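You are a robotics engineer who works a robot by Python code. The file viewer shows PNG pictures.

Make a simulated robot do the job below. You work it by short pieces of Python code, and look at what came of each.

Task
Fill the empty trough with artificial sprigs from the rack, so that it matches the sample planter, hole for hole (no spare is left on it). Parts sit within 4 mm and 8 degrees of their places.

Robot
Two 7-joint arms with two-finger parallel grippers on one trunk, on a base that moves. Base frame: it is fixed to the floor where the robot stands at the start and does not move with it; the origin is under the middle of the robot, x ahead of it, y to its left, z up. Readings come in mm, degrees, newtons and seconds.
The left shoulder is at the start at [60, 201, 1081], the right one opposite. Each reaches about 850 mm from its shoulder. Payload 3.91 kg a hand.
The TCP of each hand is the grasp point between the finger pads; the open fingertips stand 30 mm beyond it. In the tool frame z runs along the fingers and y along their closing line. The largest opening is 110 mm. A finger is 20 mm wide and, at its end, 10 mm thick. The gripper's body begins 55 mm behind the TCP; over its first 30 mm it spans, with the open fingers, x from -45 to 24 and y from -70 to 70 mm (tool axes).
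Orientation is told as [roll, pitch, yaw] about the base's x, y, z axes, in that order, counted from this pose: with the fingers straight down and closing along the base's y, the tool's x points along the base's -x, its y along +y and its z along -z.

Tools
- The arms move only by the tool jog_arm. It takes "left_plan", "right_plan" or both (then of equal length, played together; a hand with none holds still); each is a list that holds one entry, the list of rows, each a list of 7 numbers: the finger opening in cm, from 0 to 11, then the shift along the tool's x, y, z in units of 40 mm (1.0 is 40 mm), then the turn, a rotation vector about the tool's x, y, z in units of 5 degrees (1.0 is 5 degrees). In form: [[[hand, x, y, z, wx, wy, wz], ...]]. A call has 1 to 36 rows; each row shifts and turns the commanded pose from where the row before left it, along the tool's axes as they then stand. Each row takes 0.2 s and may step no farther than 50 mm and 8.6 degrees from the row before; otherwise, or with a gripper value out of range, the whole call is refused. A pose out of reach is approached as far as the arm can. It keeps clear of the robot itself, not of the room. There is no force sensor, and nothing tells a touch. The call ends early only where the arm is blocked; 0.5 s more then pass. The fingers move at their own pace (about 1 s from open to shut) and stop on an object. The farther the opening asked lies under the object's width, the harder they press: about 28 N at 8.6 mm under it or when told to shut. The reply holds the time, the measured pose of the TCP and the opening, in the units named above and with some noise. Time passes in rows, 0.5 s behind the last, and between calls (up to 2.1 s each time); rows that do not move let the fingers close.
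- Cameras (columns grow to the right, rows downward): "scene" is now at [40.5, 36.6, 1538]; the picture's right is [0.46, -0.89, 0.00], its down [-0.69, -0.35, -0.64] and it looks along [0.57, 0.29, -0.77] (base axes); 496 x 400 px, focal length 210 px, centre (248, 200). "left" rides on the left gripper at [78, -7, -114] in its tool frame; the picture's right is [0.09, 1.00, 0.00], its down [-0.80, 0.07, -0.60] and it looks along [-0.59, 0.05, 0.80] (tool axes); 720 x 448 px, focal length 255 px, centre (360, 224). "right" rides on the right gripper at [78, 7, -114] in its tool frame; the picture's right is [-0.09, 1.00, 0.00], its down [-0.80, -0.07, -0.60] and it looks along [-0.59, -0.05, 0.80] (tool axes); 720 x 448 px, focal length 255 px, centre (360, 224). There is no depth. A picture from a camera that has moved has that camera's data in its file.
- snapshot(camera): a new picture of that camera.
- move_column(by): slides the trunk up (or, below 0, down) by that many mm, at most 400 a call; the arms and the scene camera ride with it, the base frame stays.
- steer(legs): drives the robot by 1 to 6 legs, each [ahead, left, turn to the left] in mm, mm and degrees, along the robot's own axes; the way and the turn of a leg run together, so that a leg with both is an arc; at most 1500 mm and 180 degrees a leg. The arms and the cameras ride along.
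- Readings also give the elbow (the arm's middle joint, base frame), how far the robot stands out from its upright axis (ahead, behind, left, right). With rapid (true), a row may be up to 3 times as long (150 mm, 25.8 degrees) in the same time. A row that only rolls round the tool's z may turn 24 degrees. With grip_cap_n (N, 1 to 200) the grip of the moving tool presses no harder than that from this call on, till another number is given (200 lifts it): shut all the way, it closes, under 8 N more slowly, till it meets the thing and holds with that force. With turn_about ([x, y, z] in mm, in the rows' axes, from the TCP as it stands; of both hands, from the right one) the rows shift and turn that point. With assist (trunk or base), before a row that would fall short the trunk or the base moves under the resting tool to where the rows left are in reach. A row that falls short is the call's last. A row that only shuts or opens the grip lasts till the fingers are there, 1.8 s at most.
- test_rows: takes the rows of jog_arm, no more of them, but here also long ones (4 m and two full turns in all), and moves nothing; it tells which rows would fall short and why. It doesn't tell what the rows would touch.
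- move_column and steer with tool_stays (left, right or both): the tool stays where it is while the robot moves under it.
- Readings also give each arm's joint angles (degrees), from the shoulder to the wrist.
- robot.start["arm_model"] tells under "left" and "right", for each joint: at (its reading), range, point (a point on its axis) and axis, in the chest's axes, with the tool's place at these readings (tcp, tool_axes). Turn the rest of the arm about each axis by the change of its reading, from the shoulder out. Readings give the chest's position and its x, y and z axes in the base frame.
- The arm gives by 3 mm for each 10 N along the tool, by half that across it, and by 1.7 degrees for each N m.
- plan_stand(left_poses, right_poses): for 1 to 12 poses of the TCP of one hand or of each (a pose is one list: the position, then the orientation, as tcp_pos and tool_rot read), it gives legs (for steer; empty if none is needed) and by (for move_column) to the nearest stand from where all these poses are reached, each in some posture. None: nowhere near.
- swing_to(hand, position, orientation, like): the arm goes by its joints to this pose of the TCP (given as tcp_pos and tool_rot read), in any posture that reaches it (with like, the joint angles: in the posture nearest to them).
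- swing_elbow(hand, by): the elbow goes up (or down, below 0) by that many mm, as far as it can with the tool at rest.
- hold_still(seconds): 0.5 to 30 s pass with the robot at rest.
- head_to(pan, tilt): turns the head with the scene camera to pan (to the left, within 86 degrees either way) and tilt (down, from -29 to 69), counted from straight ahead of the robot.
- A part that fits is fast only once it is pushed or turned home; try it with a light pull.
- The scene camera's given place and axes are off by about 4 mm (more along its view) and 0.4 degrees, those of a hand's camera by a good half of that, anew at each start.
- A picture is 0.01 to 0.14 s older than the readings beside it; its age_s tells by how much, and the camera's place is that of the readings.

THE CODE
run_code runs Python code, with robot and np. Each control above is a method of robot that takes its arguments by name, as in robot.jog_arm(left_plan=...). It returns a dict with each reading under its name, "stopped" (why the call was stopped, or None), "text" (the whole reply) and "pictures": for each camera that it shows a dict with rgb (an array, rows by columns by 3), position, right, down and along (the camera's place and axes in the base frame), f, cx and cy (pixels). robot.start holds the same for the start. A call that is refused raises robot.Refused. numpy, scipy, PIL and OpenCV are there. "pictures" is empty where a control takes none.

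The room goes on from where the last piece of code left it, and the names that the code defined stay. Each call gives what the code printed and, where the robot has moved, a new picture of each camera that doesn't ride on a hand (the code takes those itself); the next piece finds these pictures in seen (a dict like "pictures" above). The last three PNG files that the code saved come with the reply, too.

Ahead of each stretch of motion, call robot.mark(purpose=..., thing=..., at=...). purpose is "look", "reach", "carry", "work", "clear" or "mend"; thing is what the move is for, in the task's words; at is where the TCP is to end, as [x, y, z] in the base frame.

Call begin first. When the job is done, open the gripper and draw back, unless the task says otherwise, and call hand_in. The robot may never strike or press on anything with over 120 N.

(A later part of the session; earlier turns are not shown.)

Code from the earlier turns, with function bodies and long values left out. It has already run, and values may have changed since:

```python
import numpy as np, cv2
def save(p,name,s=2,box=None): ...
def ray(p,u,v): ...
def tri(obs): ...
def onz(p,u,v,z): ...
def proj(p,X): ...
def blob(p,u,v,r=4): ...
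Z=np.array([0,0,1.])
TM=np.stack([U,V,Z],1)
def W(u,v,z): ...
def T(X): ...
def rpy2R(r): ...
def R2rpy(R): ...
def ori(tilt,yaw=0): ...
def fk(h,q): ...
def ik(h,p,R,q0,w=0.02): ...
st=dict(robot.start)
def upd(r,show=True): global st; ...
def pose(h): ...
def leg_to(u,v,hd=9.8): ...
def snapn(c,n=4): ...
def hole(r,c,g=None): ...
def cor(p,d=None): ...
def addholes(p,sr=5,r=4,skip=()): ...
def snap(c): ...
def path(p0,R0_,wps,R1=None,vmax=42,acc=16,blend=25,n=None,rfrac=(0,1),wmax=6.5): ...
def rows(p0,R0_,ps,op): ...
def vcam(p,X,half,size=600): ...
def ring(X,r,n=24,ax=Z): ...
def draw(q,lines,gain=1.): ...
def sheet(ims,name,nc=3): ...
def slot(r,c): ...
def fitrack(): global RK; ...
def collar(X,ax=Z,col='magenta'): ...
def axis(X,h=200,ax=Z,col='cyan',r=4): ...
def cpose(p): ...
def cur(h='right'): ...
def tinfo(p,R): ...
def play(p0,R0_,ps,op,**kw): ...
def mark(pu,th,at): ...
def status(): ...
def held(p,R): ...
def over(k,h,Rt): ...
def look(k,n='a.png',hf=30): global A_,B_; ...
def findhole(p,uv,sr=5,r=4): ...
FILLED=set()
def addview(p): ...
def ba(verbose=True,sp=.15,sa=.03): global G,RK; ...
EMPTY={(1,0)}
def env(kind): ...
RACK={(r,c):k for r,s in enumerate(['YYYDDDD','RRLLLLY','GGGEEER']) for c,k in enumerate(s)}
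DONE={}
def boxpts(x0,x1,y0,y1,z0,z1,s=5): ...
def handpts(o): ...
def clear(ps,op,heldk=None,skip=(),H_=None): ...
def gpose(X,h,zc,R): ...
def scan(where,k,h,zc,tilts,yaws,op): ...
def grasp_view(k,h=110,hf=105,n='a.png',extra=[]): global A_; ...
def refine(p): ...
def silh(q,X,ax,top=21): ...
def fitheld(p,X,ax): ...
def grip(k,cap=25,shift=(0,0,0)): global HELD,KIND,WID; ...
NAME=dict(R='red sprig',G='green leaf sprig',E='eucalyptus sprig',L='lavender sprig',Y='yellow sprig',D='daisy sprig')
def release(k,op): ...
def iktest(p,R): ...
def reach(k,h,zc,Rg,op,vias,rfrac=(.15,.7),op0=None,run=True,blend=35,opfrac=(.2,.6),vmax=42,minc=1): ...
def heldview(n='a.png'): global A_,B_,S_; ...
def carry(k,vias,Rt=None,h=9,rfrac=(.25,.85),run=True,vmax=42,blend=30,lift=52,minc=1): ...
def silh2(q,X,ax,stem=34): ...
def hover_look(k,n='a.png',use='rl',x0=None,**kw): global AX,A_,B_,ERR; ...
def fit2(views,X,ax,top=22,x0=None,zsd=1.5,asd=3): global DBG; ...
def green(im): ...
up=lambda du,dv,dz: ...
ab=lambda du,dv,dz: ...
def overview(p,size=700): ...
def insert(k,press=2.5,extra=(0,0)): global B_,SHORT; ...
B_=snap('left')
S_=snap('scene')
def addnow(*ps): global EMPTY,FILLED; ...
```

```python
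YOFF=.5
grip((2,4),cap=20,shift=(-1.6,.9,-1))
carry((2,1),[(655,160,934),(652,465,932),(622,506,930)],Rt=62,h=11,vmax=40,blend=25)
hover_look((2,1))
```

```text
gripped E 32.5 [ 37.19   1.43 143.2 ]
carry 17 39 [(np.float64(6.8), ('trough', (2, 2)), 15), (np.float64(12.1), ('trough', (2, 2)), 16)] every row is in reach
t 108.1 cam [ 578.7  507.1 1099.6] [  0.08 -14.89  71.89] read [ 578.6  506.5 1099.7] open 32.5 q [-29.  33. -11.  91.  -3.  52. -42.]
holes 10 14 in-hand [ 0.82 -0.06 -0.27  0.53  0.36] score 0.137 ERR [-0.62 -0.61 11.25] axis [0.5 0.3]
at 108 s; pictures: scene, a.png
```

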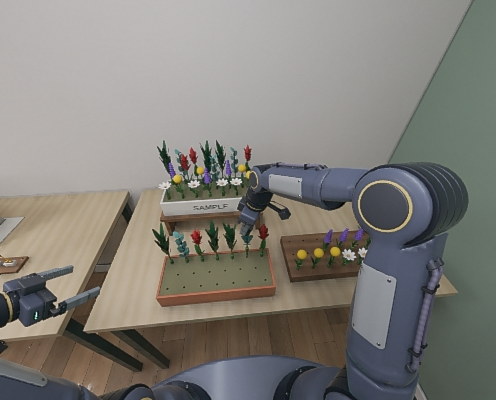

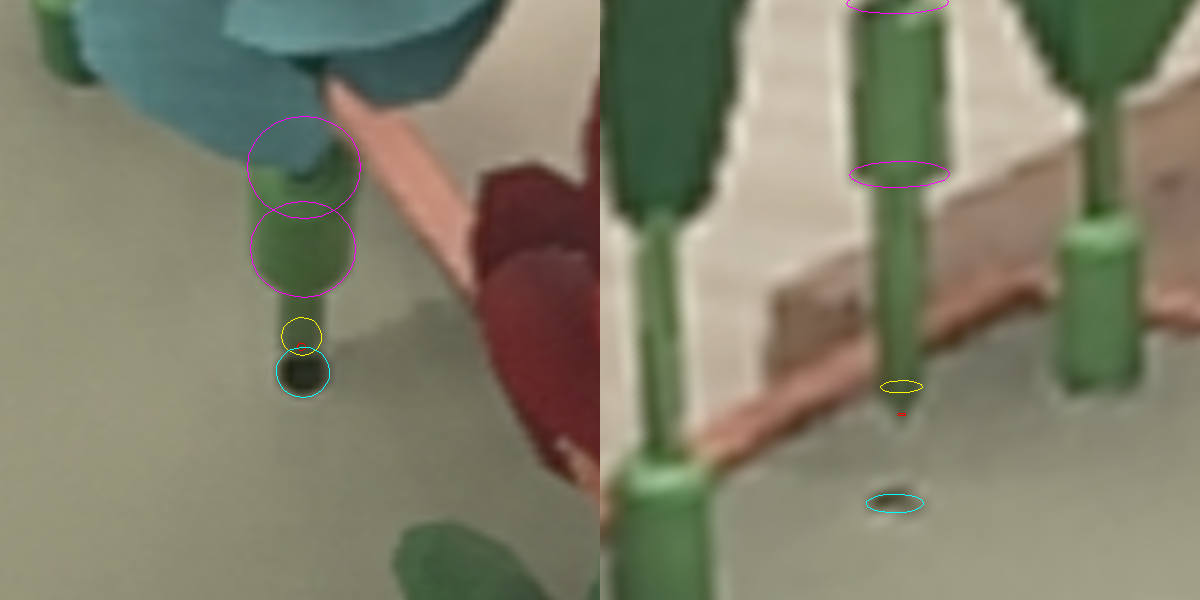

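```python
sheet(insert((2,1)),'a.png')
qq=np.array(st['right_joint angles']);ch=np.array(st['chest position']);CA=np.array(st['chest axes']).T
DONE[(2,1)]='E'
scan('rack',(2,5),138,10,[15,20],[-60,-45,-30,0,45,50,60],48)
sv=RACK.pop((2,5));scan('rack',(2,6),135,10,[15,20],[-45,-30,0,30],48);RACK[(2,5)]=sv
for X,h in [(slot(2,5),250),(slot(2,6),225)]:
    print([(t,y,iktest(gpose(X,h,10,ori(t,y)),ori(t,y))[0][3]) for t,y in[(15,0),(15,55),(15,-50),(20,0),(20,-50)]])
for k in[(1,2),(1,4)]:scan('trough',k,138,10,[15,20],[-15,0,15],46)
del DONE[(2,1)]
```

```text
short by [ 0.7 -1.5  2.8] open 32.5
rack (2, 5) tilt 15 [(-60, 11.4), (-45, 10.4), (-30, 5.0), (0, -5.6), (45, 1.5), (50, 5.1), (60, 10.9)]
rack (2, 5) tilt 20 [(-60, 10.7), (-45, 9.0), (-30, 4.1), (0, -5.5), (45, -1.8), (50, 1.3), (60, 6.3)]
rack (2, 6) tilt 15 [(-45, 26.5), (-30, 34.8), (0, 40.3), (30, 31.6)]
rack (2, 6) tilt 20 [(-45, 27.5), (-30, 35.7), (0, 37.5), (30, 30.5)]
[(15, 0, np.float64(46.0)), (15, 55, np.float64(17.0)), (15, -50, np.float64(49.0)), (20, 0, np.float64(52.0)), (20, -50, np.float64(56.0))]
[(15, 0, np.float64(31.0)), (15, 55, np.float64(2.0)), (15, -50, np.float64(37.0)), (20, 0, np.float64(39.0)), (20, -50, np.float64(46.0))]
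trough (1, 2) tilt 15 [(-15, 2.1), (0, 10.1), (15, 2.3)]
trough (1, 2) tilt 20 [(-15, 0.7), (0, 8.7), (15, 0.9)]
trough (1, 4) tilt 15 [(-15, 6.1), (0, 10.7), (15, 7.4)]
trough (1, 4) tilt 20 [(-15, 4.7), (0, 12.7), (15, 6.4)]
at 110 s; pictures: scene, a.png
```

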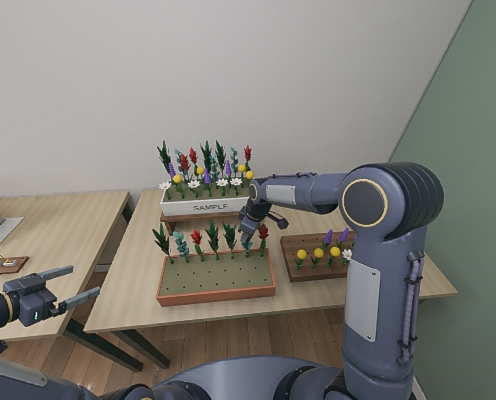

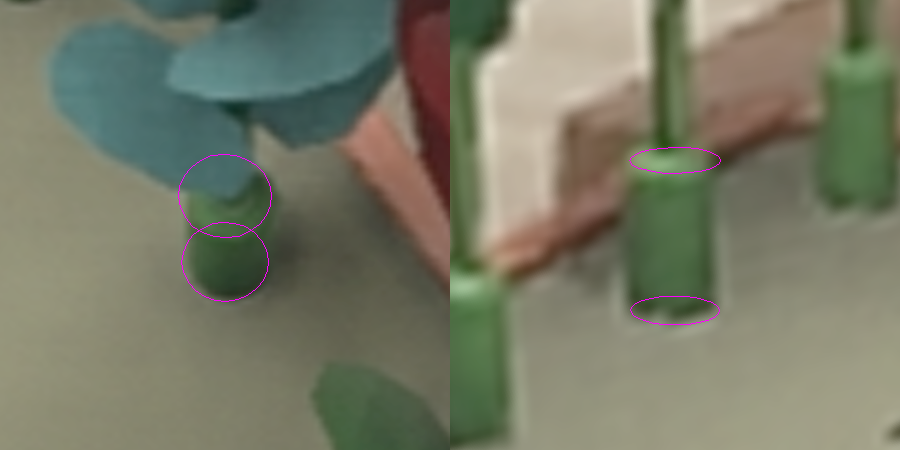

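```python
release((2,1),48)
reach((2,5),140,10,ori(17,-45),48,[up(-3,-6,100),ab(-12,12,95)],op0=48,blend=30,vmax=48,rfrac=(.2,.85))
B_=snap('left');S_=snap('scene')
grasp_view((2,5),h=110,n='b.png',extra=[overview(S_)])
```

```text
reach 26 [(np.float64(3.6), ('trough', (2, 1)), 2), (999,)] every row is in reach
t 116.9 cam [ 655.3   23.7 1034.1] [ -0.27 -16.93 -35.08] read [ 655.    23.3 1033.7] open 47.7 q [  7.  46. -39.  62.   8.  51.  10.]
off [2.  1.8 2.5]
at 117 s; pictures: scene, b.png
```

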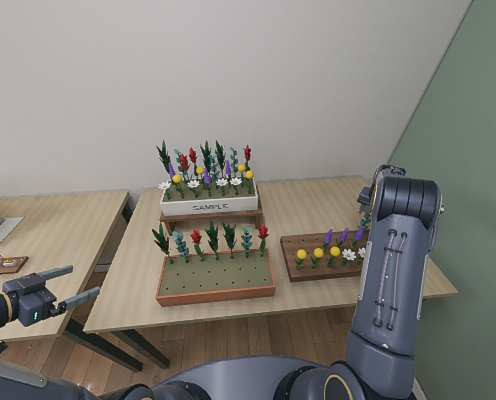

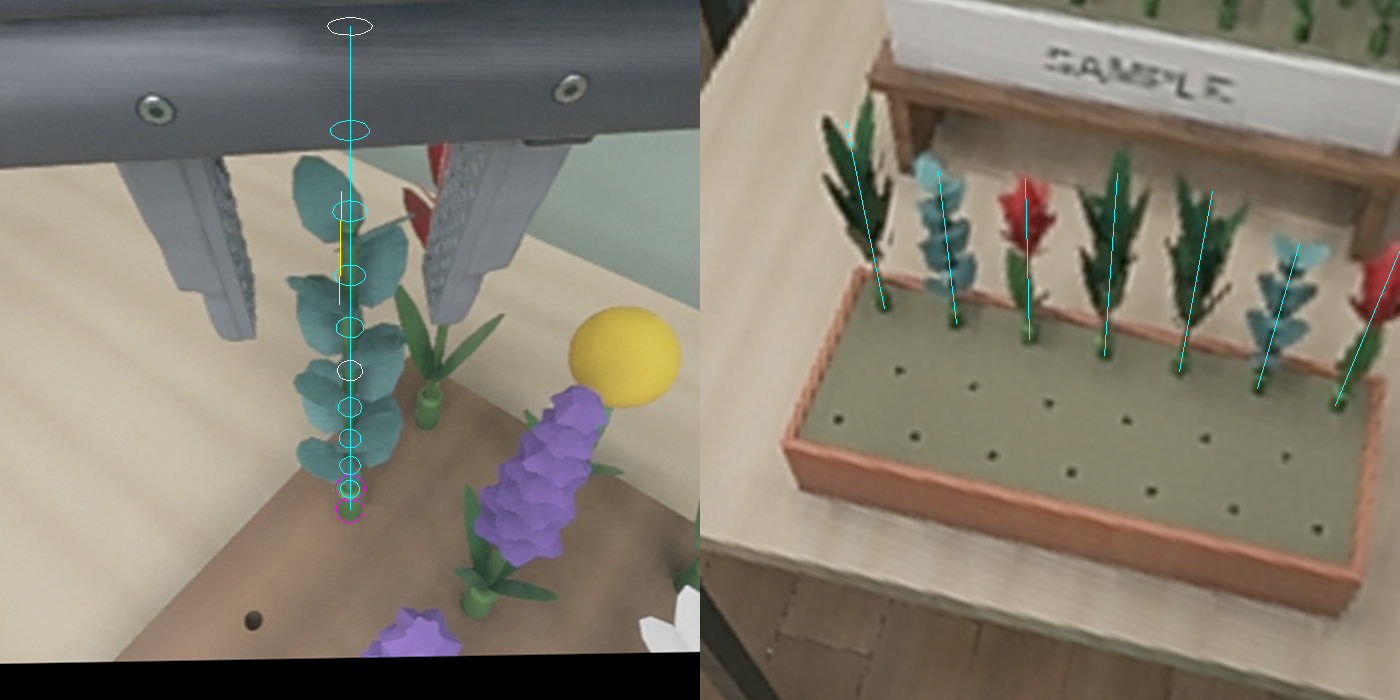

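```python
grip((2,5),cap=20,shift=(-1.8,-1.7,-1.5))
carry((1,2),[(656,110,934),(652,270,934),(505,420,932),(505,570,930)],Rt=0,h=11,vmax=40,blend=35,rfrac=(.15,.6))
hover_look((1,2))
```

```text
gripped E 31.2 [ 41.93   1.65 145.05]
carry 21 39 [(np.float64(8.9), ('trough', (2, 3)), 20), (np.float64(12.5), ('trough', (2, 3)), 20)] every row is in reach
t 124.7 cam [ 525.6  590.5 1101. ] [ -0.41 -16.73   9.96] read [ 525.9  590.9 1100.9] open 31.2 q [-64.  40. -32.  96.  -8.  47.  40.]
holes 13 15 in-hand [ 1.22 -0.14  0.3   1.88 -0.97] score 0.265 ERR [-1.78  0.1   9.48] axis [ 2.1 -0.8]
at 125 s; pictures: scene, a.png
```

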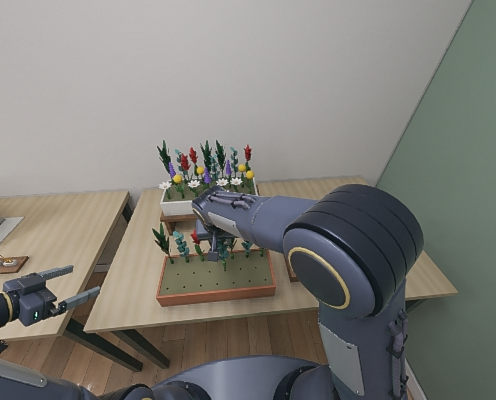

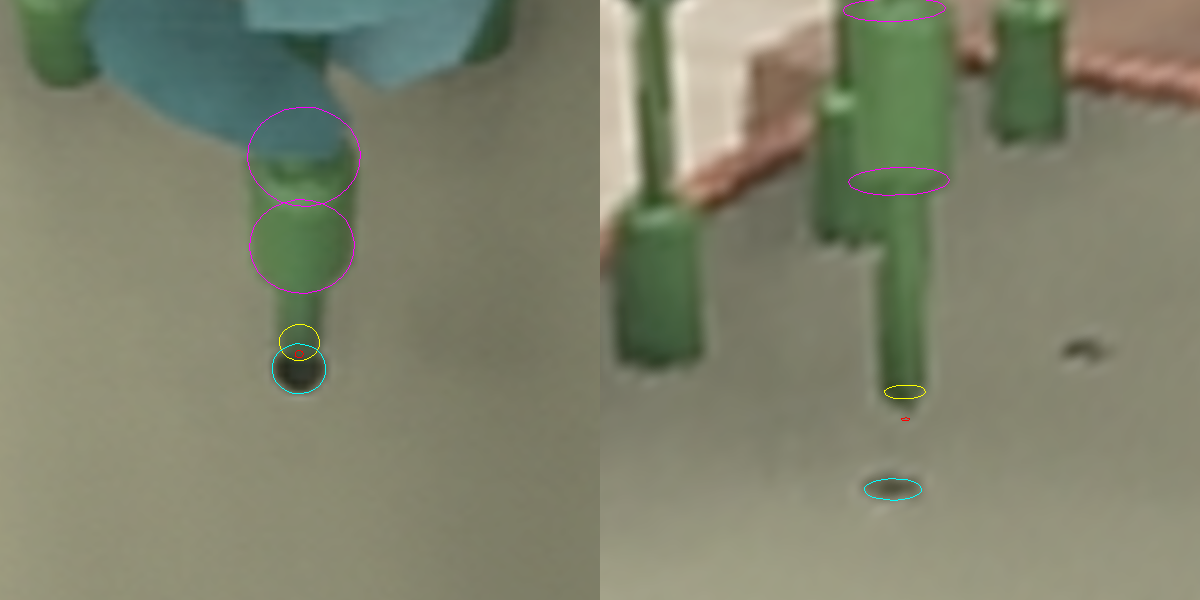

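```python
AX=Z.copy();ERR=np.array([-1.1,0,10.])
sheet(insert((1,2)),'a.png')
```

```text
short by [0.5 0.6 1.1] open 31.2
at 126 s; pictures: scene, a.png
```

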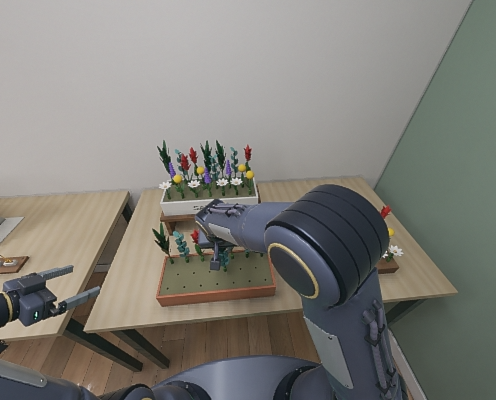

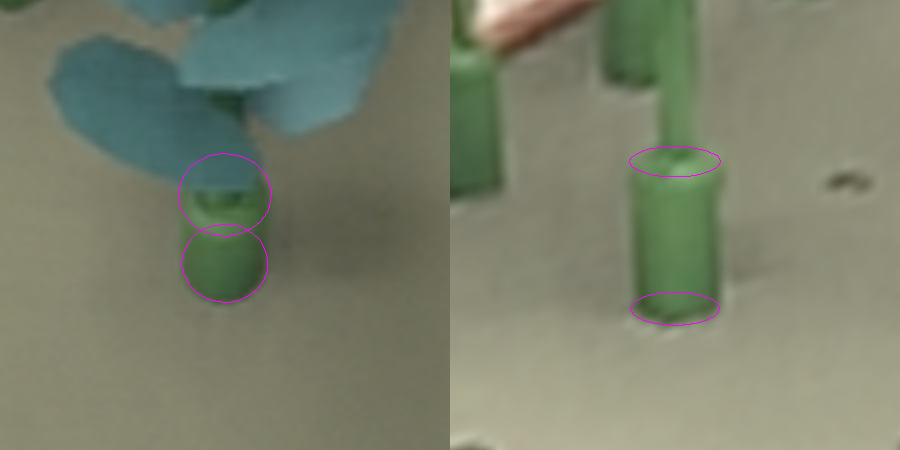

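```python
release((1,2),46)
reach((2,6),136,10,ori(20,0),48,[up(-45,0,65),ab(-45,0,70)],op0=46,blend=40,vmax=48)
B_=snap('left');S_=snap('scene')
grasp_view((2,6),h=110,n='b.png',extra=[overview(S_)])
```

```text
reach 20 [(np.float64(1.9), ('trough', (1, 2)), 0), (999,)] every row is in reach
t 132.3 cam [ 651.   -38.9 1026.3] [  0.26 -19.95   9.53] read [ 650.5  -38.5 1026.1] open 48.2 q [ 26.  48. -28.  49.  23.  59. -51.]
off [-1.5  1.2 -1.1]
at 132 s; pictures: scene, b.png
```

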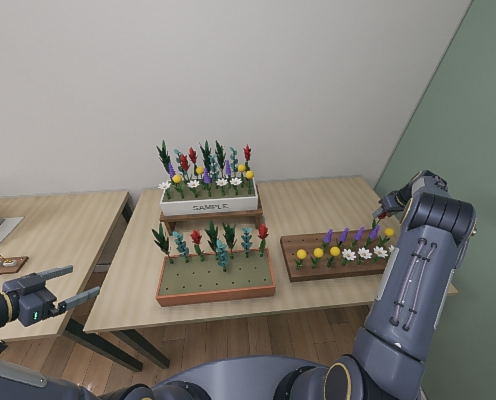

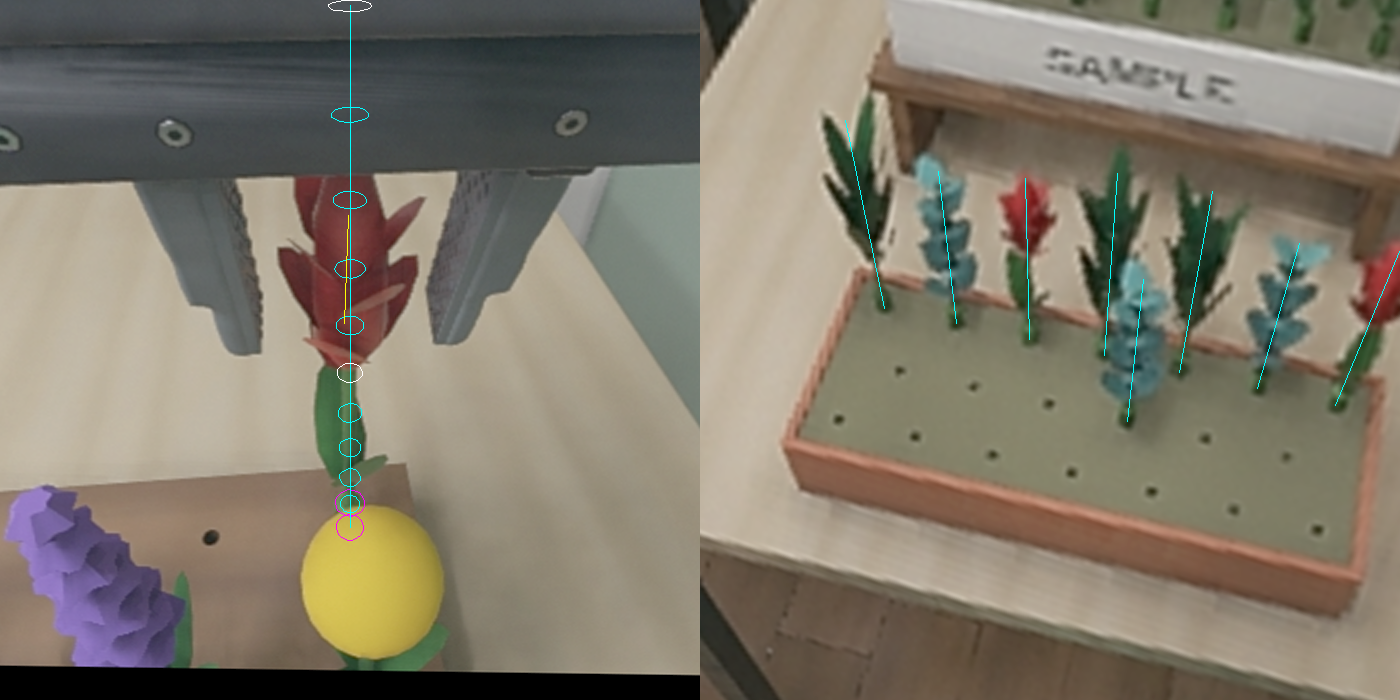

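```python
grip((2,6),cap=20)
carry((1,4),[(656,60,934),(652,270,934),(478,430,932),(476,670,930)],Rt=0,h=11,vmax=42,blend=40)
hover_look((1,4))
```

```text
gripped R 36.8 [ 44.23  -1.22 136.65]
carry 25 41 [(np.float64(14.4), ('trough', (2, 5)), 24), (np.float64(14.6), ('trough', (1, 2)), 19)] every row is in reach
t 139.8 cam [ 525.5  702.  1092.9] [  0.13 -20.08   9.61] read [ 524.7  703.3 1093.9] open 36.8 q [-74.  56. -40.  81.   6.  51.  42.]
holes 10 13 in-hand [-0.24  0.37 -0.93 -1.31 -0.19] score 0.22 ERR [ 1.06 -1.44  8.34] axis [-1.3 -0.2]
at 140 s; pictures: scene, a.png
```

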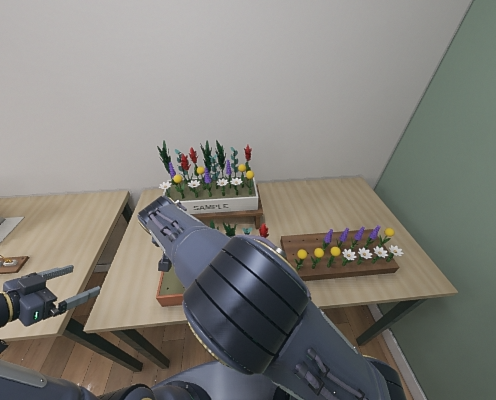

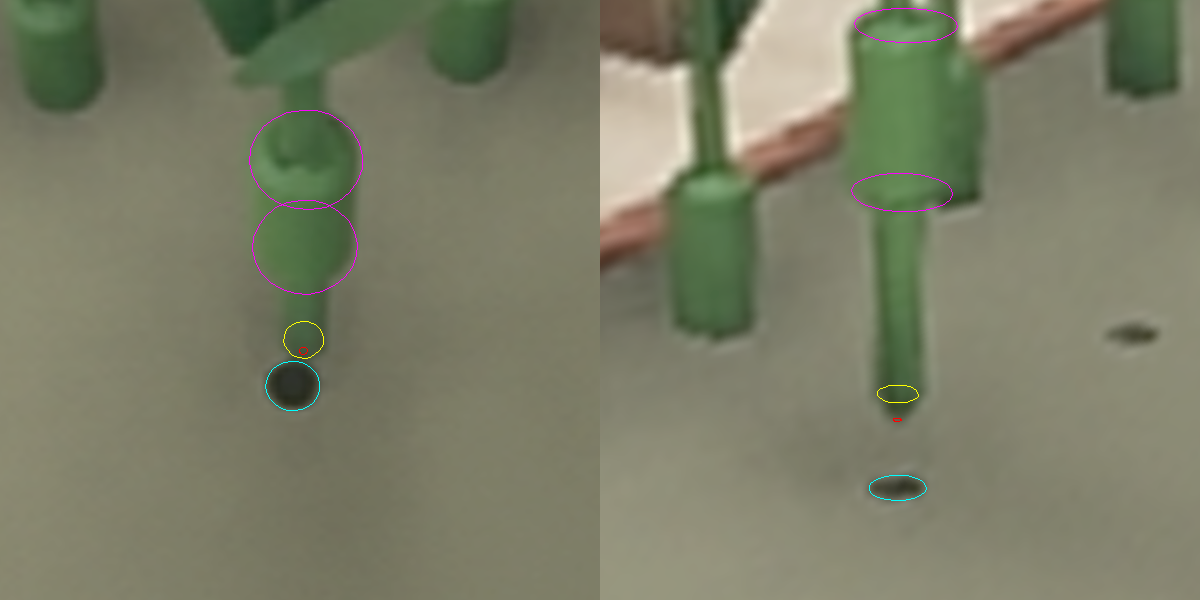

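```python
AX=Z.copy();ERR=np.array([.8,-1.5,8.4])
sheet(insert((1,4)),'a.png')
DONE[(1,4)]='R'
def scan(where,k,h,zc,tilts,yaws,op):
    X=slot(*k) if where=='rack' else hole(*k)
    for t in tilts:
        o=[]
        for y in yaws:
            c=clear([(gpose(X,h,zc,ori(t,y)),ori(t,y))],op,skip=[(where,k)])[0];o.append((y,float(c[0]),c[1]))
        print(where,k,'tilt',t,o)
scan('trough',(1,3),20,21,[42,46,50],[0],24)
scan('trough',(1,1),84,18,[42,46,50],[0,10,20],34)
scan('trough',(1,5),84,18,[42,46,50],[-20,-10,0],34)
scan('rack',(1,4),84,18,[42,46,50],[0],36)
scan('rack',(0,1),20,21,[42,46,50],[0],28)
scan('rack',(0,4),20,21,[42,46,50],[0],28)
del DONE[(1,4)]
qq=np.array(st['right_joint angles'])
for bu,cz in [(-30,1141),(-30,1060),(-30,980)]:
    print(bu,cz);q=qq.copy()
    for X,h in [(hole(1,5),125),(hole(0,6),60),(hole(1,3),60),(hole(0,0),20),(slot(0,0),20),(slot(0,2),20),(slot(1,4),84),(slot(1,4),165),(slot(0,6),20)]:
        R=ori(48);g=gpose(X,h,20,R)
        q,e=ik('right',T(g)-[bu,550,cz],TM.T@R,q);print('  ',T(X).round(),h,q.round(),round(e,1),fk('right',q)[2][3].round())
```

```text
short by [-0.1  1.   2.2] open 36.8
trough (1, 3) tilt 42 [(0, -2.4, ('trough', (1, 2)))]
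trough (1, 3) tilt 46 [(0, 2.7, 'troughbox')]
trough (1, 3) tilt 50 [(0, 2.7, 'troughbox')]
trough (1, 1) tilt 42 [(0, -3.6, ('trough', (1, 2))), (10, 3.0, ('trough', (1, 2))), (20, 6.0, ('trough', (1, 2)))]
trough (1, 1) tilt 46 [(0, 1.1, ('trough', (1, 2))), (10, 3.4, ('trough', (1, 2))), (20, 6.0, ('trough', (1, 2)))]
trough (1, 1) tilt 50 [(0, 2.1, ('trough', (1, 2))), (10, 3.8, ('trough', (1, 2))), (20, 6.0, ('trough', (1, 2)))]
trough (1, 5) tilt 42 [(-20, 2.5, ('trough', (2, 6))), (-10, 5.0, ('trough', (1, 4))), (0, -2.9, ('trough', (1, 4)))]
trough (1, 5) tilt 46 [(-20, 2.4, ('trough', (2, 6))), (-10, 5.2, ('trough', (2, 6))), (0, 2.9, ('trough', (1, 4)))]
trough (1, 5) tilt 50 [(-20, 2.3, ('trough', (2, 6))), (-10, 5.2, ('trough', (2, 6))), (0, 4.1, ('trough', (1, 4)))]
rack (1, 4) tilt 42 [(0, 11.9, ('rack', (1, 5)))]
rack (1, 4) tilt 46 [(0, 11.9, ('rack', (1, 3)))]
rack (1, 4) tilt 50 [(0, 11.9, ('rack', (1, 3)))]
rack (0, 1) tilt 42 [(0, 2.5, ('rack', (0, 0)))]
rack (0, 1) tilt 46 [(0, 5.6, 'rackboard')]
rack (0, 1) tilt 50 [(0, 5.6, 'rackboard')]
rack (0, 4) tilt 42 [(0, 5.7, 'rackboard')]
rack (0, 4) tilt 46 [(0, 5.6, 'rackboard')]
rack (0, 4) tilt 50 [(0, 5.6, 'rackboard')]
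-30 1141
   [529. 760. 910.] 125 [-77.  80. -53.  70.   3.  29.  56.] 0.0 [133.  84. 165.]
   [480. 788. 910.] 60 [-84.  89. -53.  73.   6.  27.  65.] 0.0 [ 95. 111. 122.]
   [530. 648. 910.] 60 [-74.  78. -52.  93.  -1.   6.  56.] 0.0 [150.  72. 175.]
   [481. 451. 910.] 20 [-61.  72. -55. 123. -10. -31.  52.] 0.0 [214.  28. 193.]
   [527. 319. 882.] 20 [-36.  72. -59. 116. -27. -45.  50.] 0.0 [319. -63. 165.]
   [527. 200. 882.] 20 [-18.  68. -64. 110. -42. -54.  51.] 0.0 [ 357. -155.  152.]
   [592.  80. 882.] 84 [ -5.  65. -72.  85. -66. -55.  75.] 0.0 [ 364. -224.  145.]
   [592.  80. 882.] 165 [-11.  58. -80.  85. -76. -57.  86.] 0.0 [ 341. -210.  186.]
   [528. -40. 882.] 20 [ 17.  70. -70.  74. -63. -65.  68.] 0.0 [ 363. -328.   78.]
-30 1060
   [529. 760. 910.] 125 [-77.  72. -53.  66.  -1.  38.  53.] 0.0 [131.  57. 205.]
   [480. 788. 910.] 60 [-84.  79. -53.  72.   1.  34.  61.] 0.0 [ 94.  86. 173.]
   [530. 648. 910.] 60 [-76.  67. -53.  92.  -4.  14.  52.] 0.0 [135.  36. 227.]
   [481. 451. 910.] 20 [-66.  55. -58. 124. -14. -18.  44.] 0.0 [170. -33. 271.]
   [527. 319. 882.] 20 [-38.  50. -56. 119. -35. -30.  43.] 0.0 [ 264. -125.  258.]
   [527. 200. 882.] 20 [-19.  46. -58. 112. -56. -37.  49.] 0.0 [ 286. -208.  250.]
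   [592.  80. 882.] 84 [ -8.  50. -67.  85. -85. -47.  83.] 0.0 [ 315. -243.  218.]
   [592.  80. 882.] 165 [-15.  45. -76.  80. -96. -52.  97.] 0.0 [ 292. -227.  244.]
   [528. -40. 882.] 20 [ 14.  56. -65.  76. -78. -60.  73.] 0.0 [ 330. -332.  156.]
-30 980
   [529. 760. 910.] 125 [-76.  66. -52.  58.  -3.  48.  49.] 0.0 [136.  33. 231.]
   [480. 788. 910.] 60 [-83.  71. -53.  67.  -2.  42.  57.] 0.0 [ 96.  60. 210.]
   [530. 648. 910.] 60 [-77.  58. -54.  88.  -7.  25.  47.] 0.0 [122.  -0. 263.]
   [481. 451. 910.] 20 [-74.  40. -64. 121. -16.  -2.  38.] 0.0 [117. -94. 315.]
   [527. 319. 882.] 20 [-39.  30. -50. 117. -37. -10.  35.] 0.0 [ 191. -201.  311.]
   [527. 200. 882.] 20 [-23.  28. -53. 111. -81. -21.  66.] 0.0 [ 205. -248.  302.]
   [592.  80. 882.] 84 [ -11.   39.  -65.   80. -105.  -45.   99.] 0.0 [ 268. -254.  261.]
   [592.  80. 882.] 165 [ -17.   37.  -73.   72. -114.  -53.  112.] 0.0 [ 251. -241.  276.]
   [528. -40. 882.] 20 [ 12.  44. -61.  75. -94. -57.  82.] 0.0 [ 288. -331.  212.]
at 142 s; pictures: scene, a.png
```

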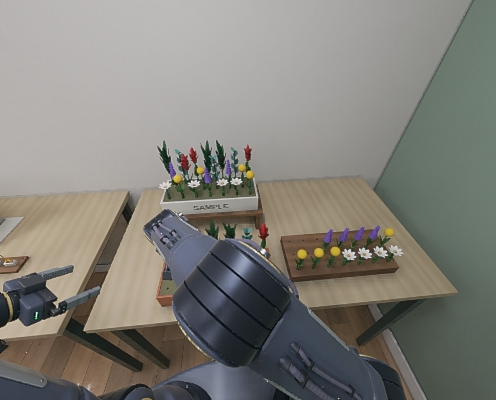

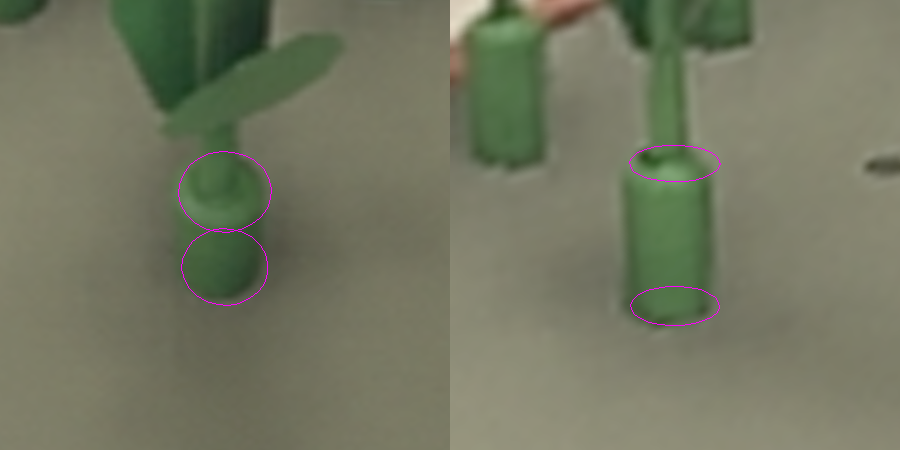

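```python
release((1,4),48)
p,R=cur();mark('clear','red sprig',p+W(-110,0,0))
r=upd(robot.steer(legs=[[-110,0,0]],tool_stays='left'));print(r['text'])
status();print(T(pose('left')[0]))
reach((1,3),84,18,ori(48,0),36,[up(20,-150,10),ab(-50,0,55)],op0=48,blend=50,vmax=48,run=False)
reach((1,4),84,18,ori(48,0),36,[up(20,-150,10),ab(-50,0,55)],op0=48,blend=50,vmax=48,run=False)
S_=snap('scene');sheet([overview(S_,900)],'a.png')
```

```text
time_s: 145.7
left_tcp_pos: [248.4, 1018.6, 1103.6]
left_tool_rot: [0.1, -54.6, -25.4]
left_opening: 109.9
left_joint angles: [4.2, 20.3, -51.9, 103.7, 67.6, 66.8, -127.1]
left_elbow: [-4.1, 881.9, 1434.0]
right_tcp_pos: [288.6, 765.4, 1052.0]
right_tool_rot: [0.1, -20.1, 9.6]
right_opening: 48.2
right_joint angles: [-73.2, 59.8, -38.3, 83.6, 6.4, 45.0, 42.8]
right_elbow: [20.7, 564.4, 1395.5]
trunk travel left (down, up): [-585.0, 5.0]
robot x, y, heading: [-124.2, 534.5, 9.5]
stands out: [510.0, 287.0, 566.0, 291.0]
chest position: [-121.9, 538.5, 1141.3]
chest axes: [[0.9859, 0.1671, -0.0017], [-0.1671, 0.9859, -0.0016], [0.0014, 0.0019, 1.0]]
head pan, tilt: [-5.0, 42.1]
t 145.7 cam [ 415.2  705.3 1052.2] [  0.27 -20.17   9.6 ] read [ 414.7  705.1 1052. ] open 48.2 q [-73.  60. -38.  84.   6.  45.  43.]
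[ 418.15  961.46 1103.6 ]
reach 17 [(np.float64(3.0), ('rack', (0, 2)), 16), (999,)] every row is in reach
reach 18 [(np.float64(5.0), ('rack', (1, 4)), 16), (999,)] every row is in reach
at 146 s; pictures: scene, a.png
```

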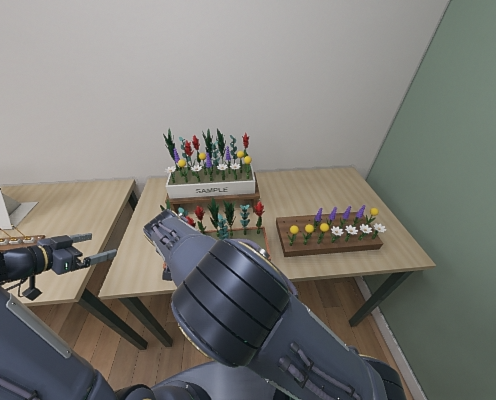

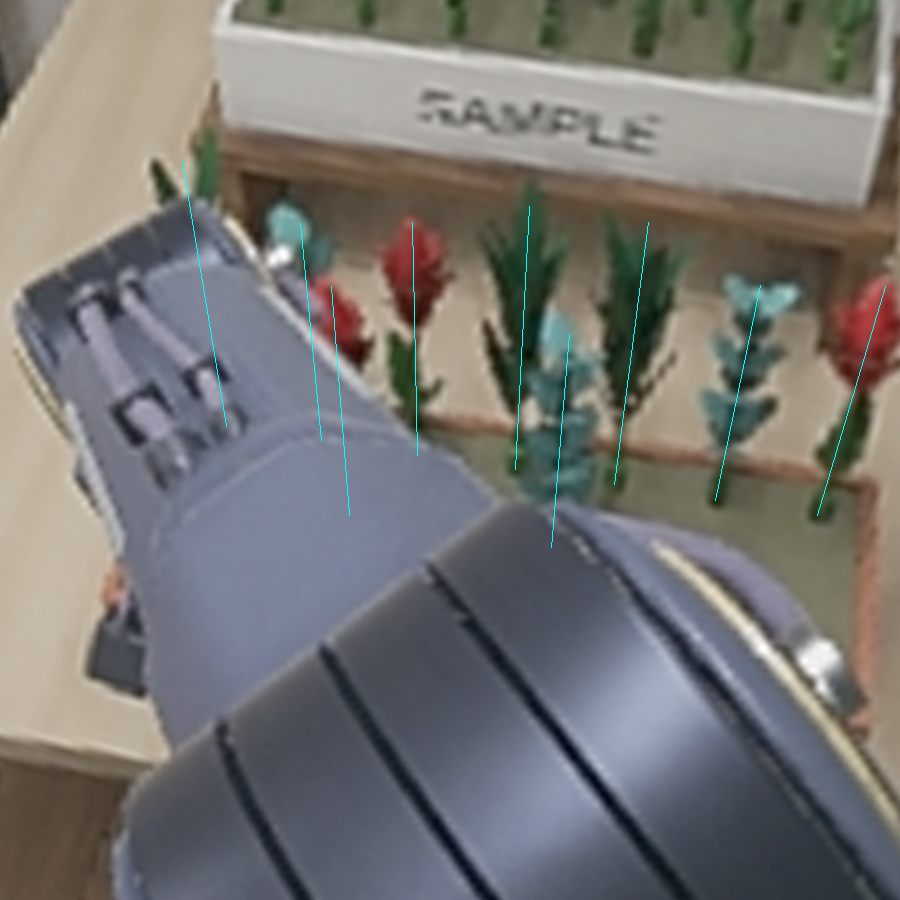

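```python
reach((1,4),84,18,ori(48,0),36,[up(20,-150,10),ab(-45,0,50)],op0=48,blend=50,vmax=48)
B_=snap('left');S_=snap('scene')
grasp_view((1,4),h=70,hf=85,n='b.png',extra=[overview(S_)])
save(A_,'c.png',1.5)
```

```text
reach 18 [(np.float64(5.0), ('rack', (1, 4)), 16), (999,)] every row is in reach
t 150.6 cam [577.4  77.8 977.3] [ -0.11 -47.88   9.7 ] read [578.4  78.8 977.7] open 36.0 q [ 60.  48.  42.  85. -70.  11.  13.]
off [-0.9 -1.7 -0.8]
at 151 s; pictures: scene, b.png, c.png
```

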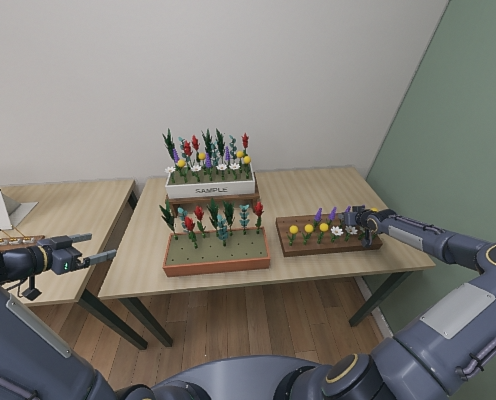

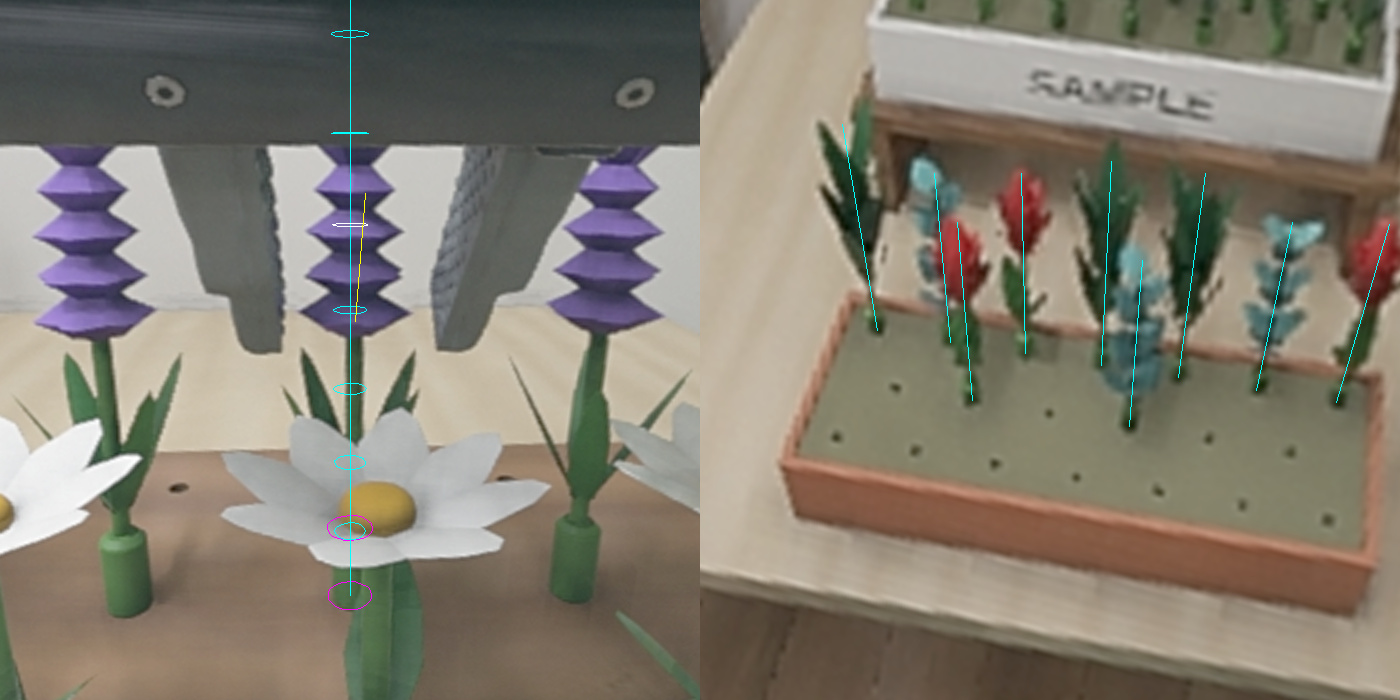

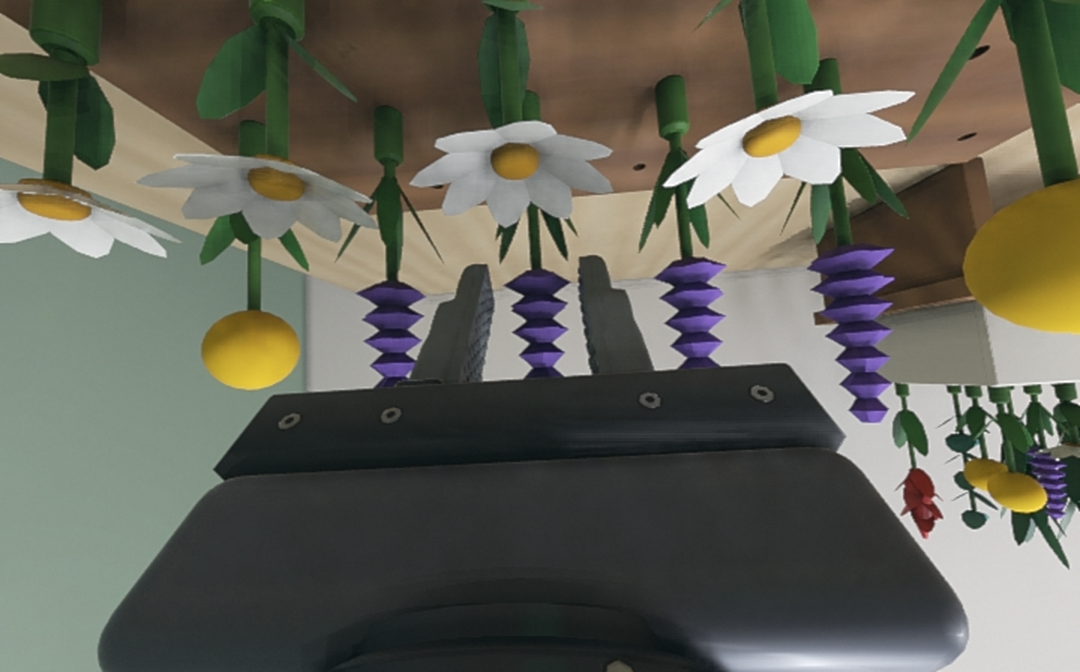

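```python
grip((1,4),cap=20)
grasp_view((1,4),h=70,hf=85,n='b.png')
carry((1,5),[(648,110,940),(645,270,940),(478,430,932),(470,735,930)],Rt=-10,h=9,vmax=40,blend=40,rfrac=(.6,.9))
hover_look((1,5))
```

```text
gripped L 22.4 [62.03  0.55 73.85]
carry 25 40 [(np.float64(6.9), ('trough', (1, 4)), 22), (np.float64(19.5), ('trough', (2, 6)), 24)] every row is in reach
t 158.7 cam [ 516.   760.7 1046. ] [  0.22 -47.91  -0.14] read [ 513.9  761.8 1046.6] open 22.4 q [ -34.   77.   37.   64. -102.   77.  102.]
holes 6 12 in-hand [-0.67 -0.24  0.11  0.77 -1.11] score 0.169 ERR [-1.41  1.22  9.48] axis [ 0.8 -1.2]
at 159 s; pictures: scene, b.png, a.png
```

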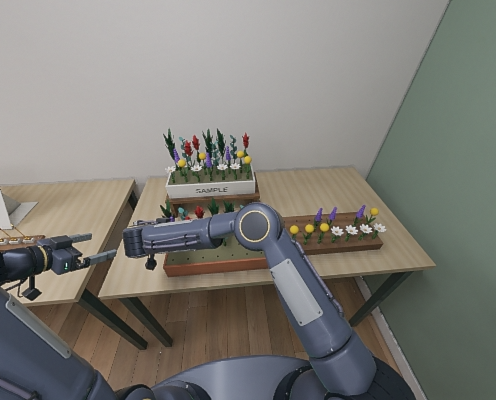

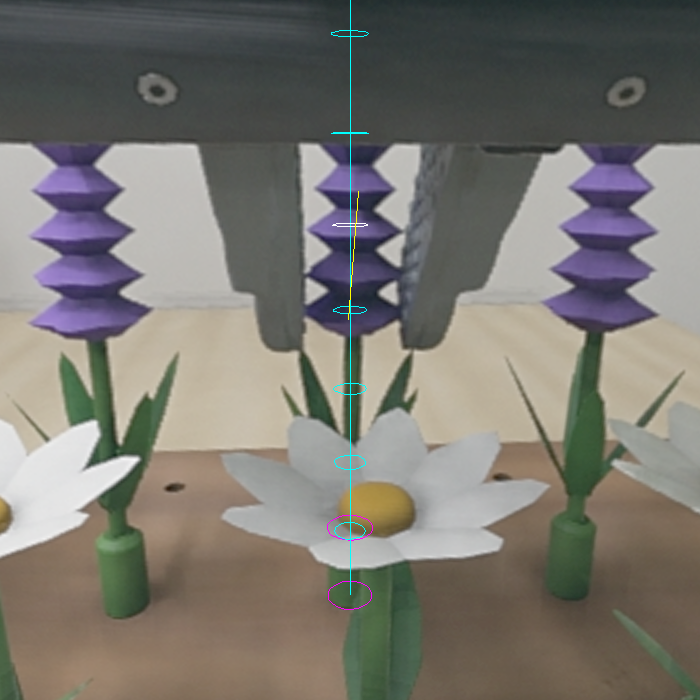

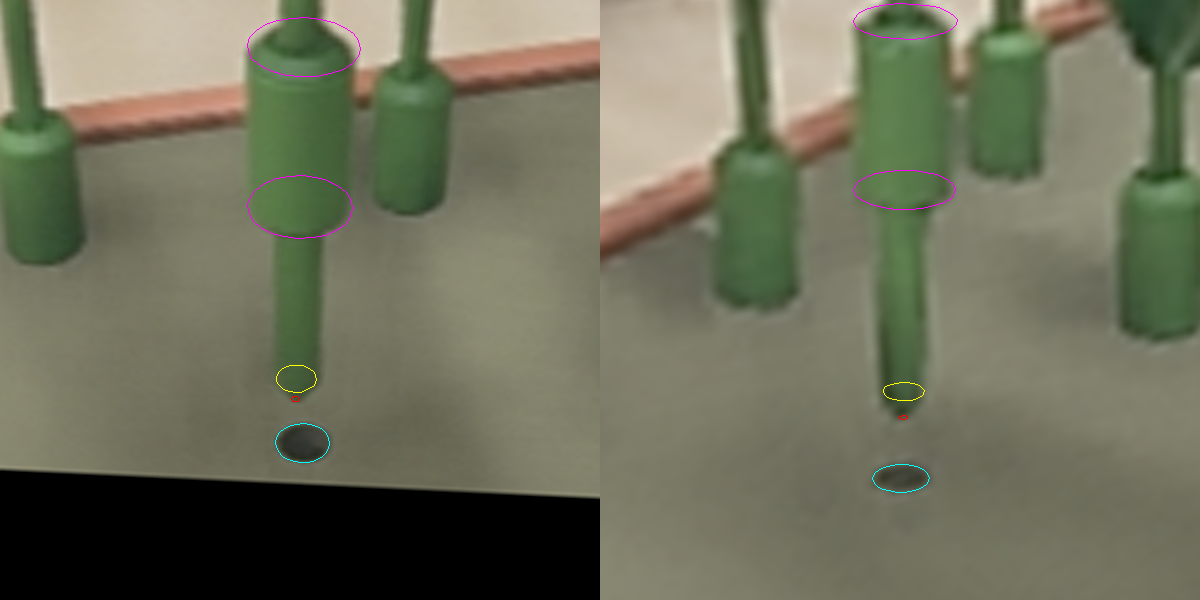

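```python
AX=Z.copy();ERR=np.array([-1.2,1.1,9.5])
sheet(insert((1,5),press=2),'a.png')
```

```text
short by [-0.8  0.9  1.1] open 22.4
at 160 s; pictures: scene, a.png
```

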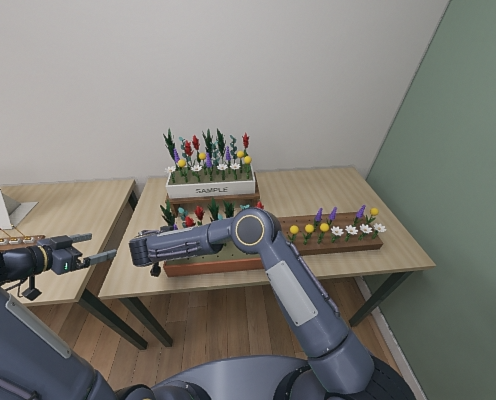

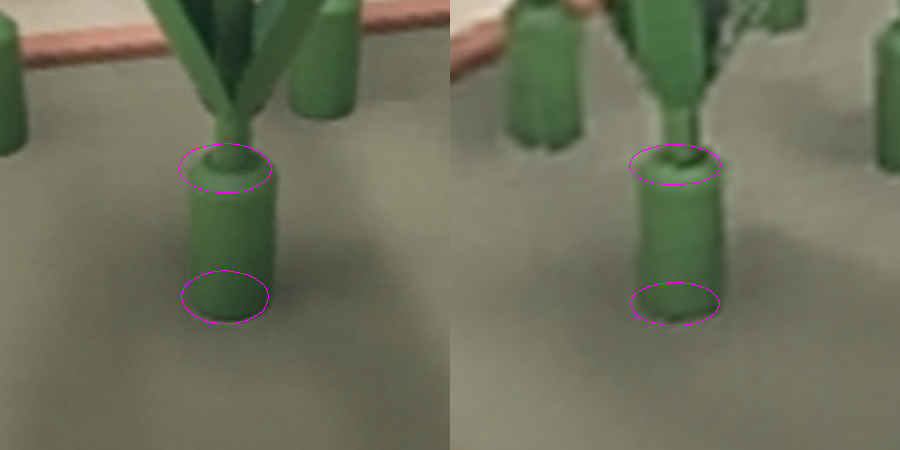

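```python
release((1,5),33)
reach((1,5),84,18,ori(48,0),34,[up(-70,10,45),ab(-110,150,75),ab(-45,0,50)],op0=33,blend=40,vmax=48)
B_=snap('left');S_=snap('scene')
grasp_view((1,5),h=70,hf=85,n='b.png',extra=[overview(S_)])
```

```text
reach 22 [(np.float64(1.6), ('trough', (1, 5)), 0), (999,)] every row is in reach
t 166.5 cam [578.   20.1 978.3] [ -0.01 -47.82   9.49] read [578.   21.2 979.5] open 33.4 q [  45.   44.   12.   76. -141.  -16.   97.]
off [-0.5  0.5  0.2]
at 167 s; pictures: scene, b.png
```

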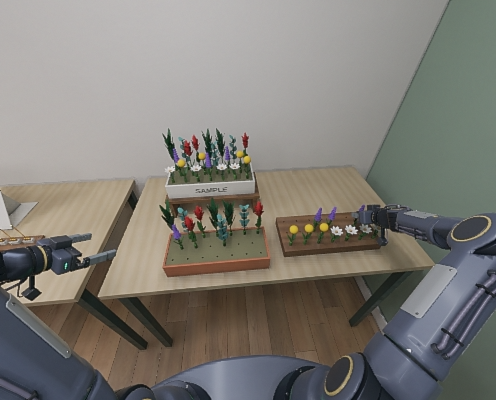

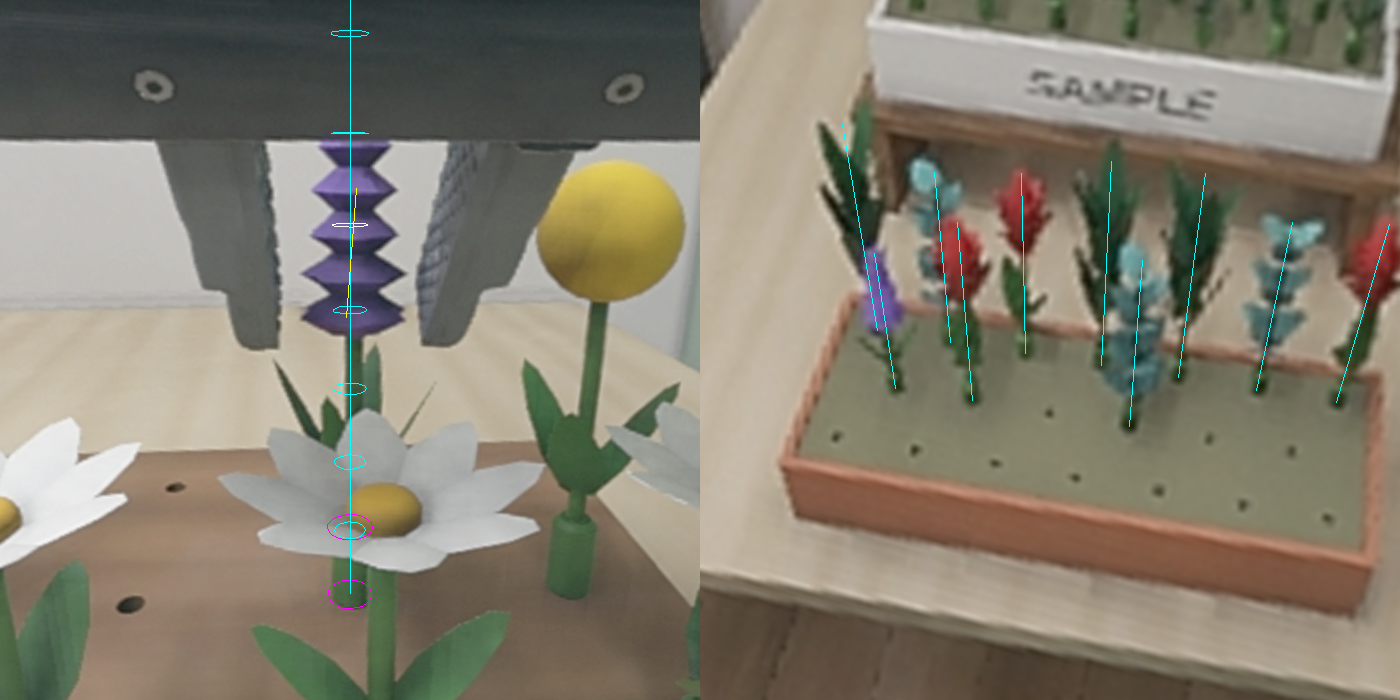

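```python
grip((1,5),cap=20,shift=(0,-1,0))
carry((1,1),[(648,60,940),(645,270,940),(485,420,932),(488,515,930)],Rt=18,h=9,vmax=40,blend=40,rfrac=(.55,.95))
hover_look((1,1))
```

```text
gripped L 22.0 [62.    0.26 75.91]
carry 21 38 [(np.float64(11.3), ('trough', (2, 1)), 20), (np.float64(19.5), ('trough', (2, 2)), 20)] every row is in reach
t 173.5 cam [ 514.5  531.  1044.3] [ -0.16 -47.59  28.4 ] read [ 514.3  529.8 1044.5] open 22.0 q [ -28.   39.   -6.  111. -130.   17.  124.]
holes 3 8 in-hand [-0.33  0.16 -0.5   1.14  0.04] score 0.26 ERR [-3.1  -0.83  6.06] axis [1.1 0.3]
at 174 s; pictures: scene, a.png
```

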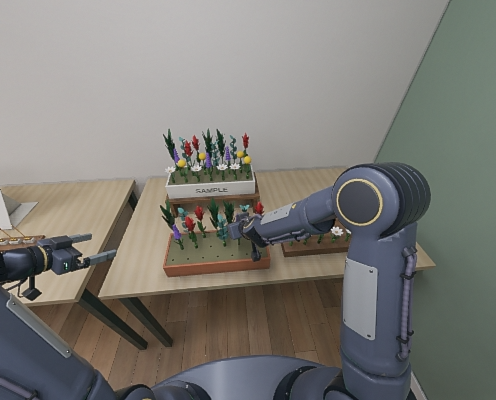

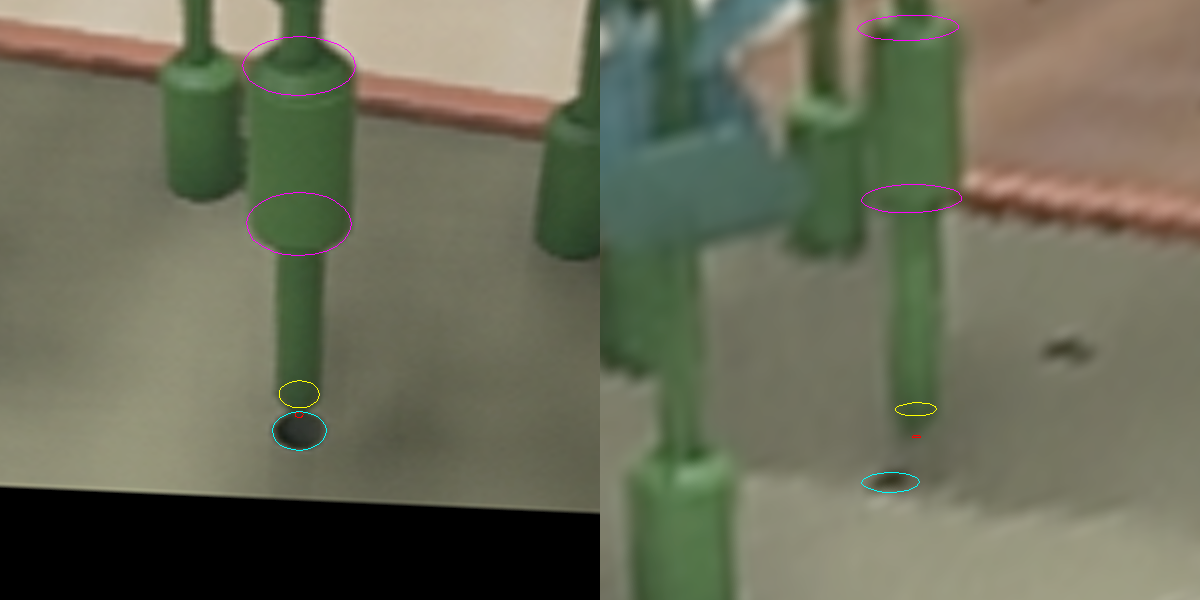

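```python
def insert(k,press=2.,extra=(0,0)):
    global B_,SHORT
    p,R=cur();e=ERR+np.r_[extra,0];a=T(AX);d=-a[:2]/a[2]*24
    g=p+W(-e[0]+d[0],-e[1]+d[1],-e[2]-30-press)
    mark('carry',NAME[KIND]+' into its hole',g)
    p1=p+W(-e[0],-e[1],-max(0,min(e[2]-5.5,4)))
    play(p,R,[(p1,R)]+path(p1,R,[p+W(-e[0],-e[1],-e[2]-3),g],vmax=10,acc=7,blend=1),0)
    a=refine(snap('right'));B_=refine(snap('left'));p2,R2=cpose(a);X,ax=held(p2,R2);SHORT=T(p2-g)
    print('short by',SHORT.round(1),'open',st['right_opening'])
    return [draw(vcam(x,hole(*k)+12*Z,30,450),collar(hole(*k)),1.3) for x in(a,B_)]
AX=Z.copy();ERR=np.array([-2.9,-.8,6.6])
sheet(insert((1,1)),'a.png')
```

```text
short by [ 0.9 -1.1  1.5] open 22.0
at 175 s; pictures: scene, a.png
```

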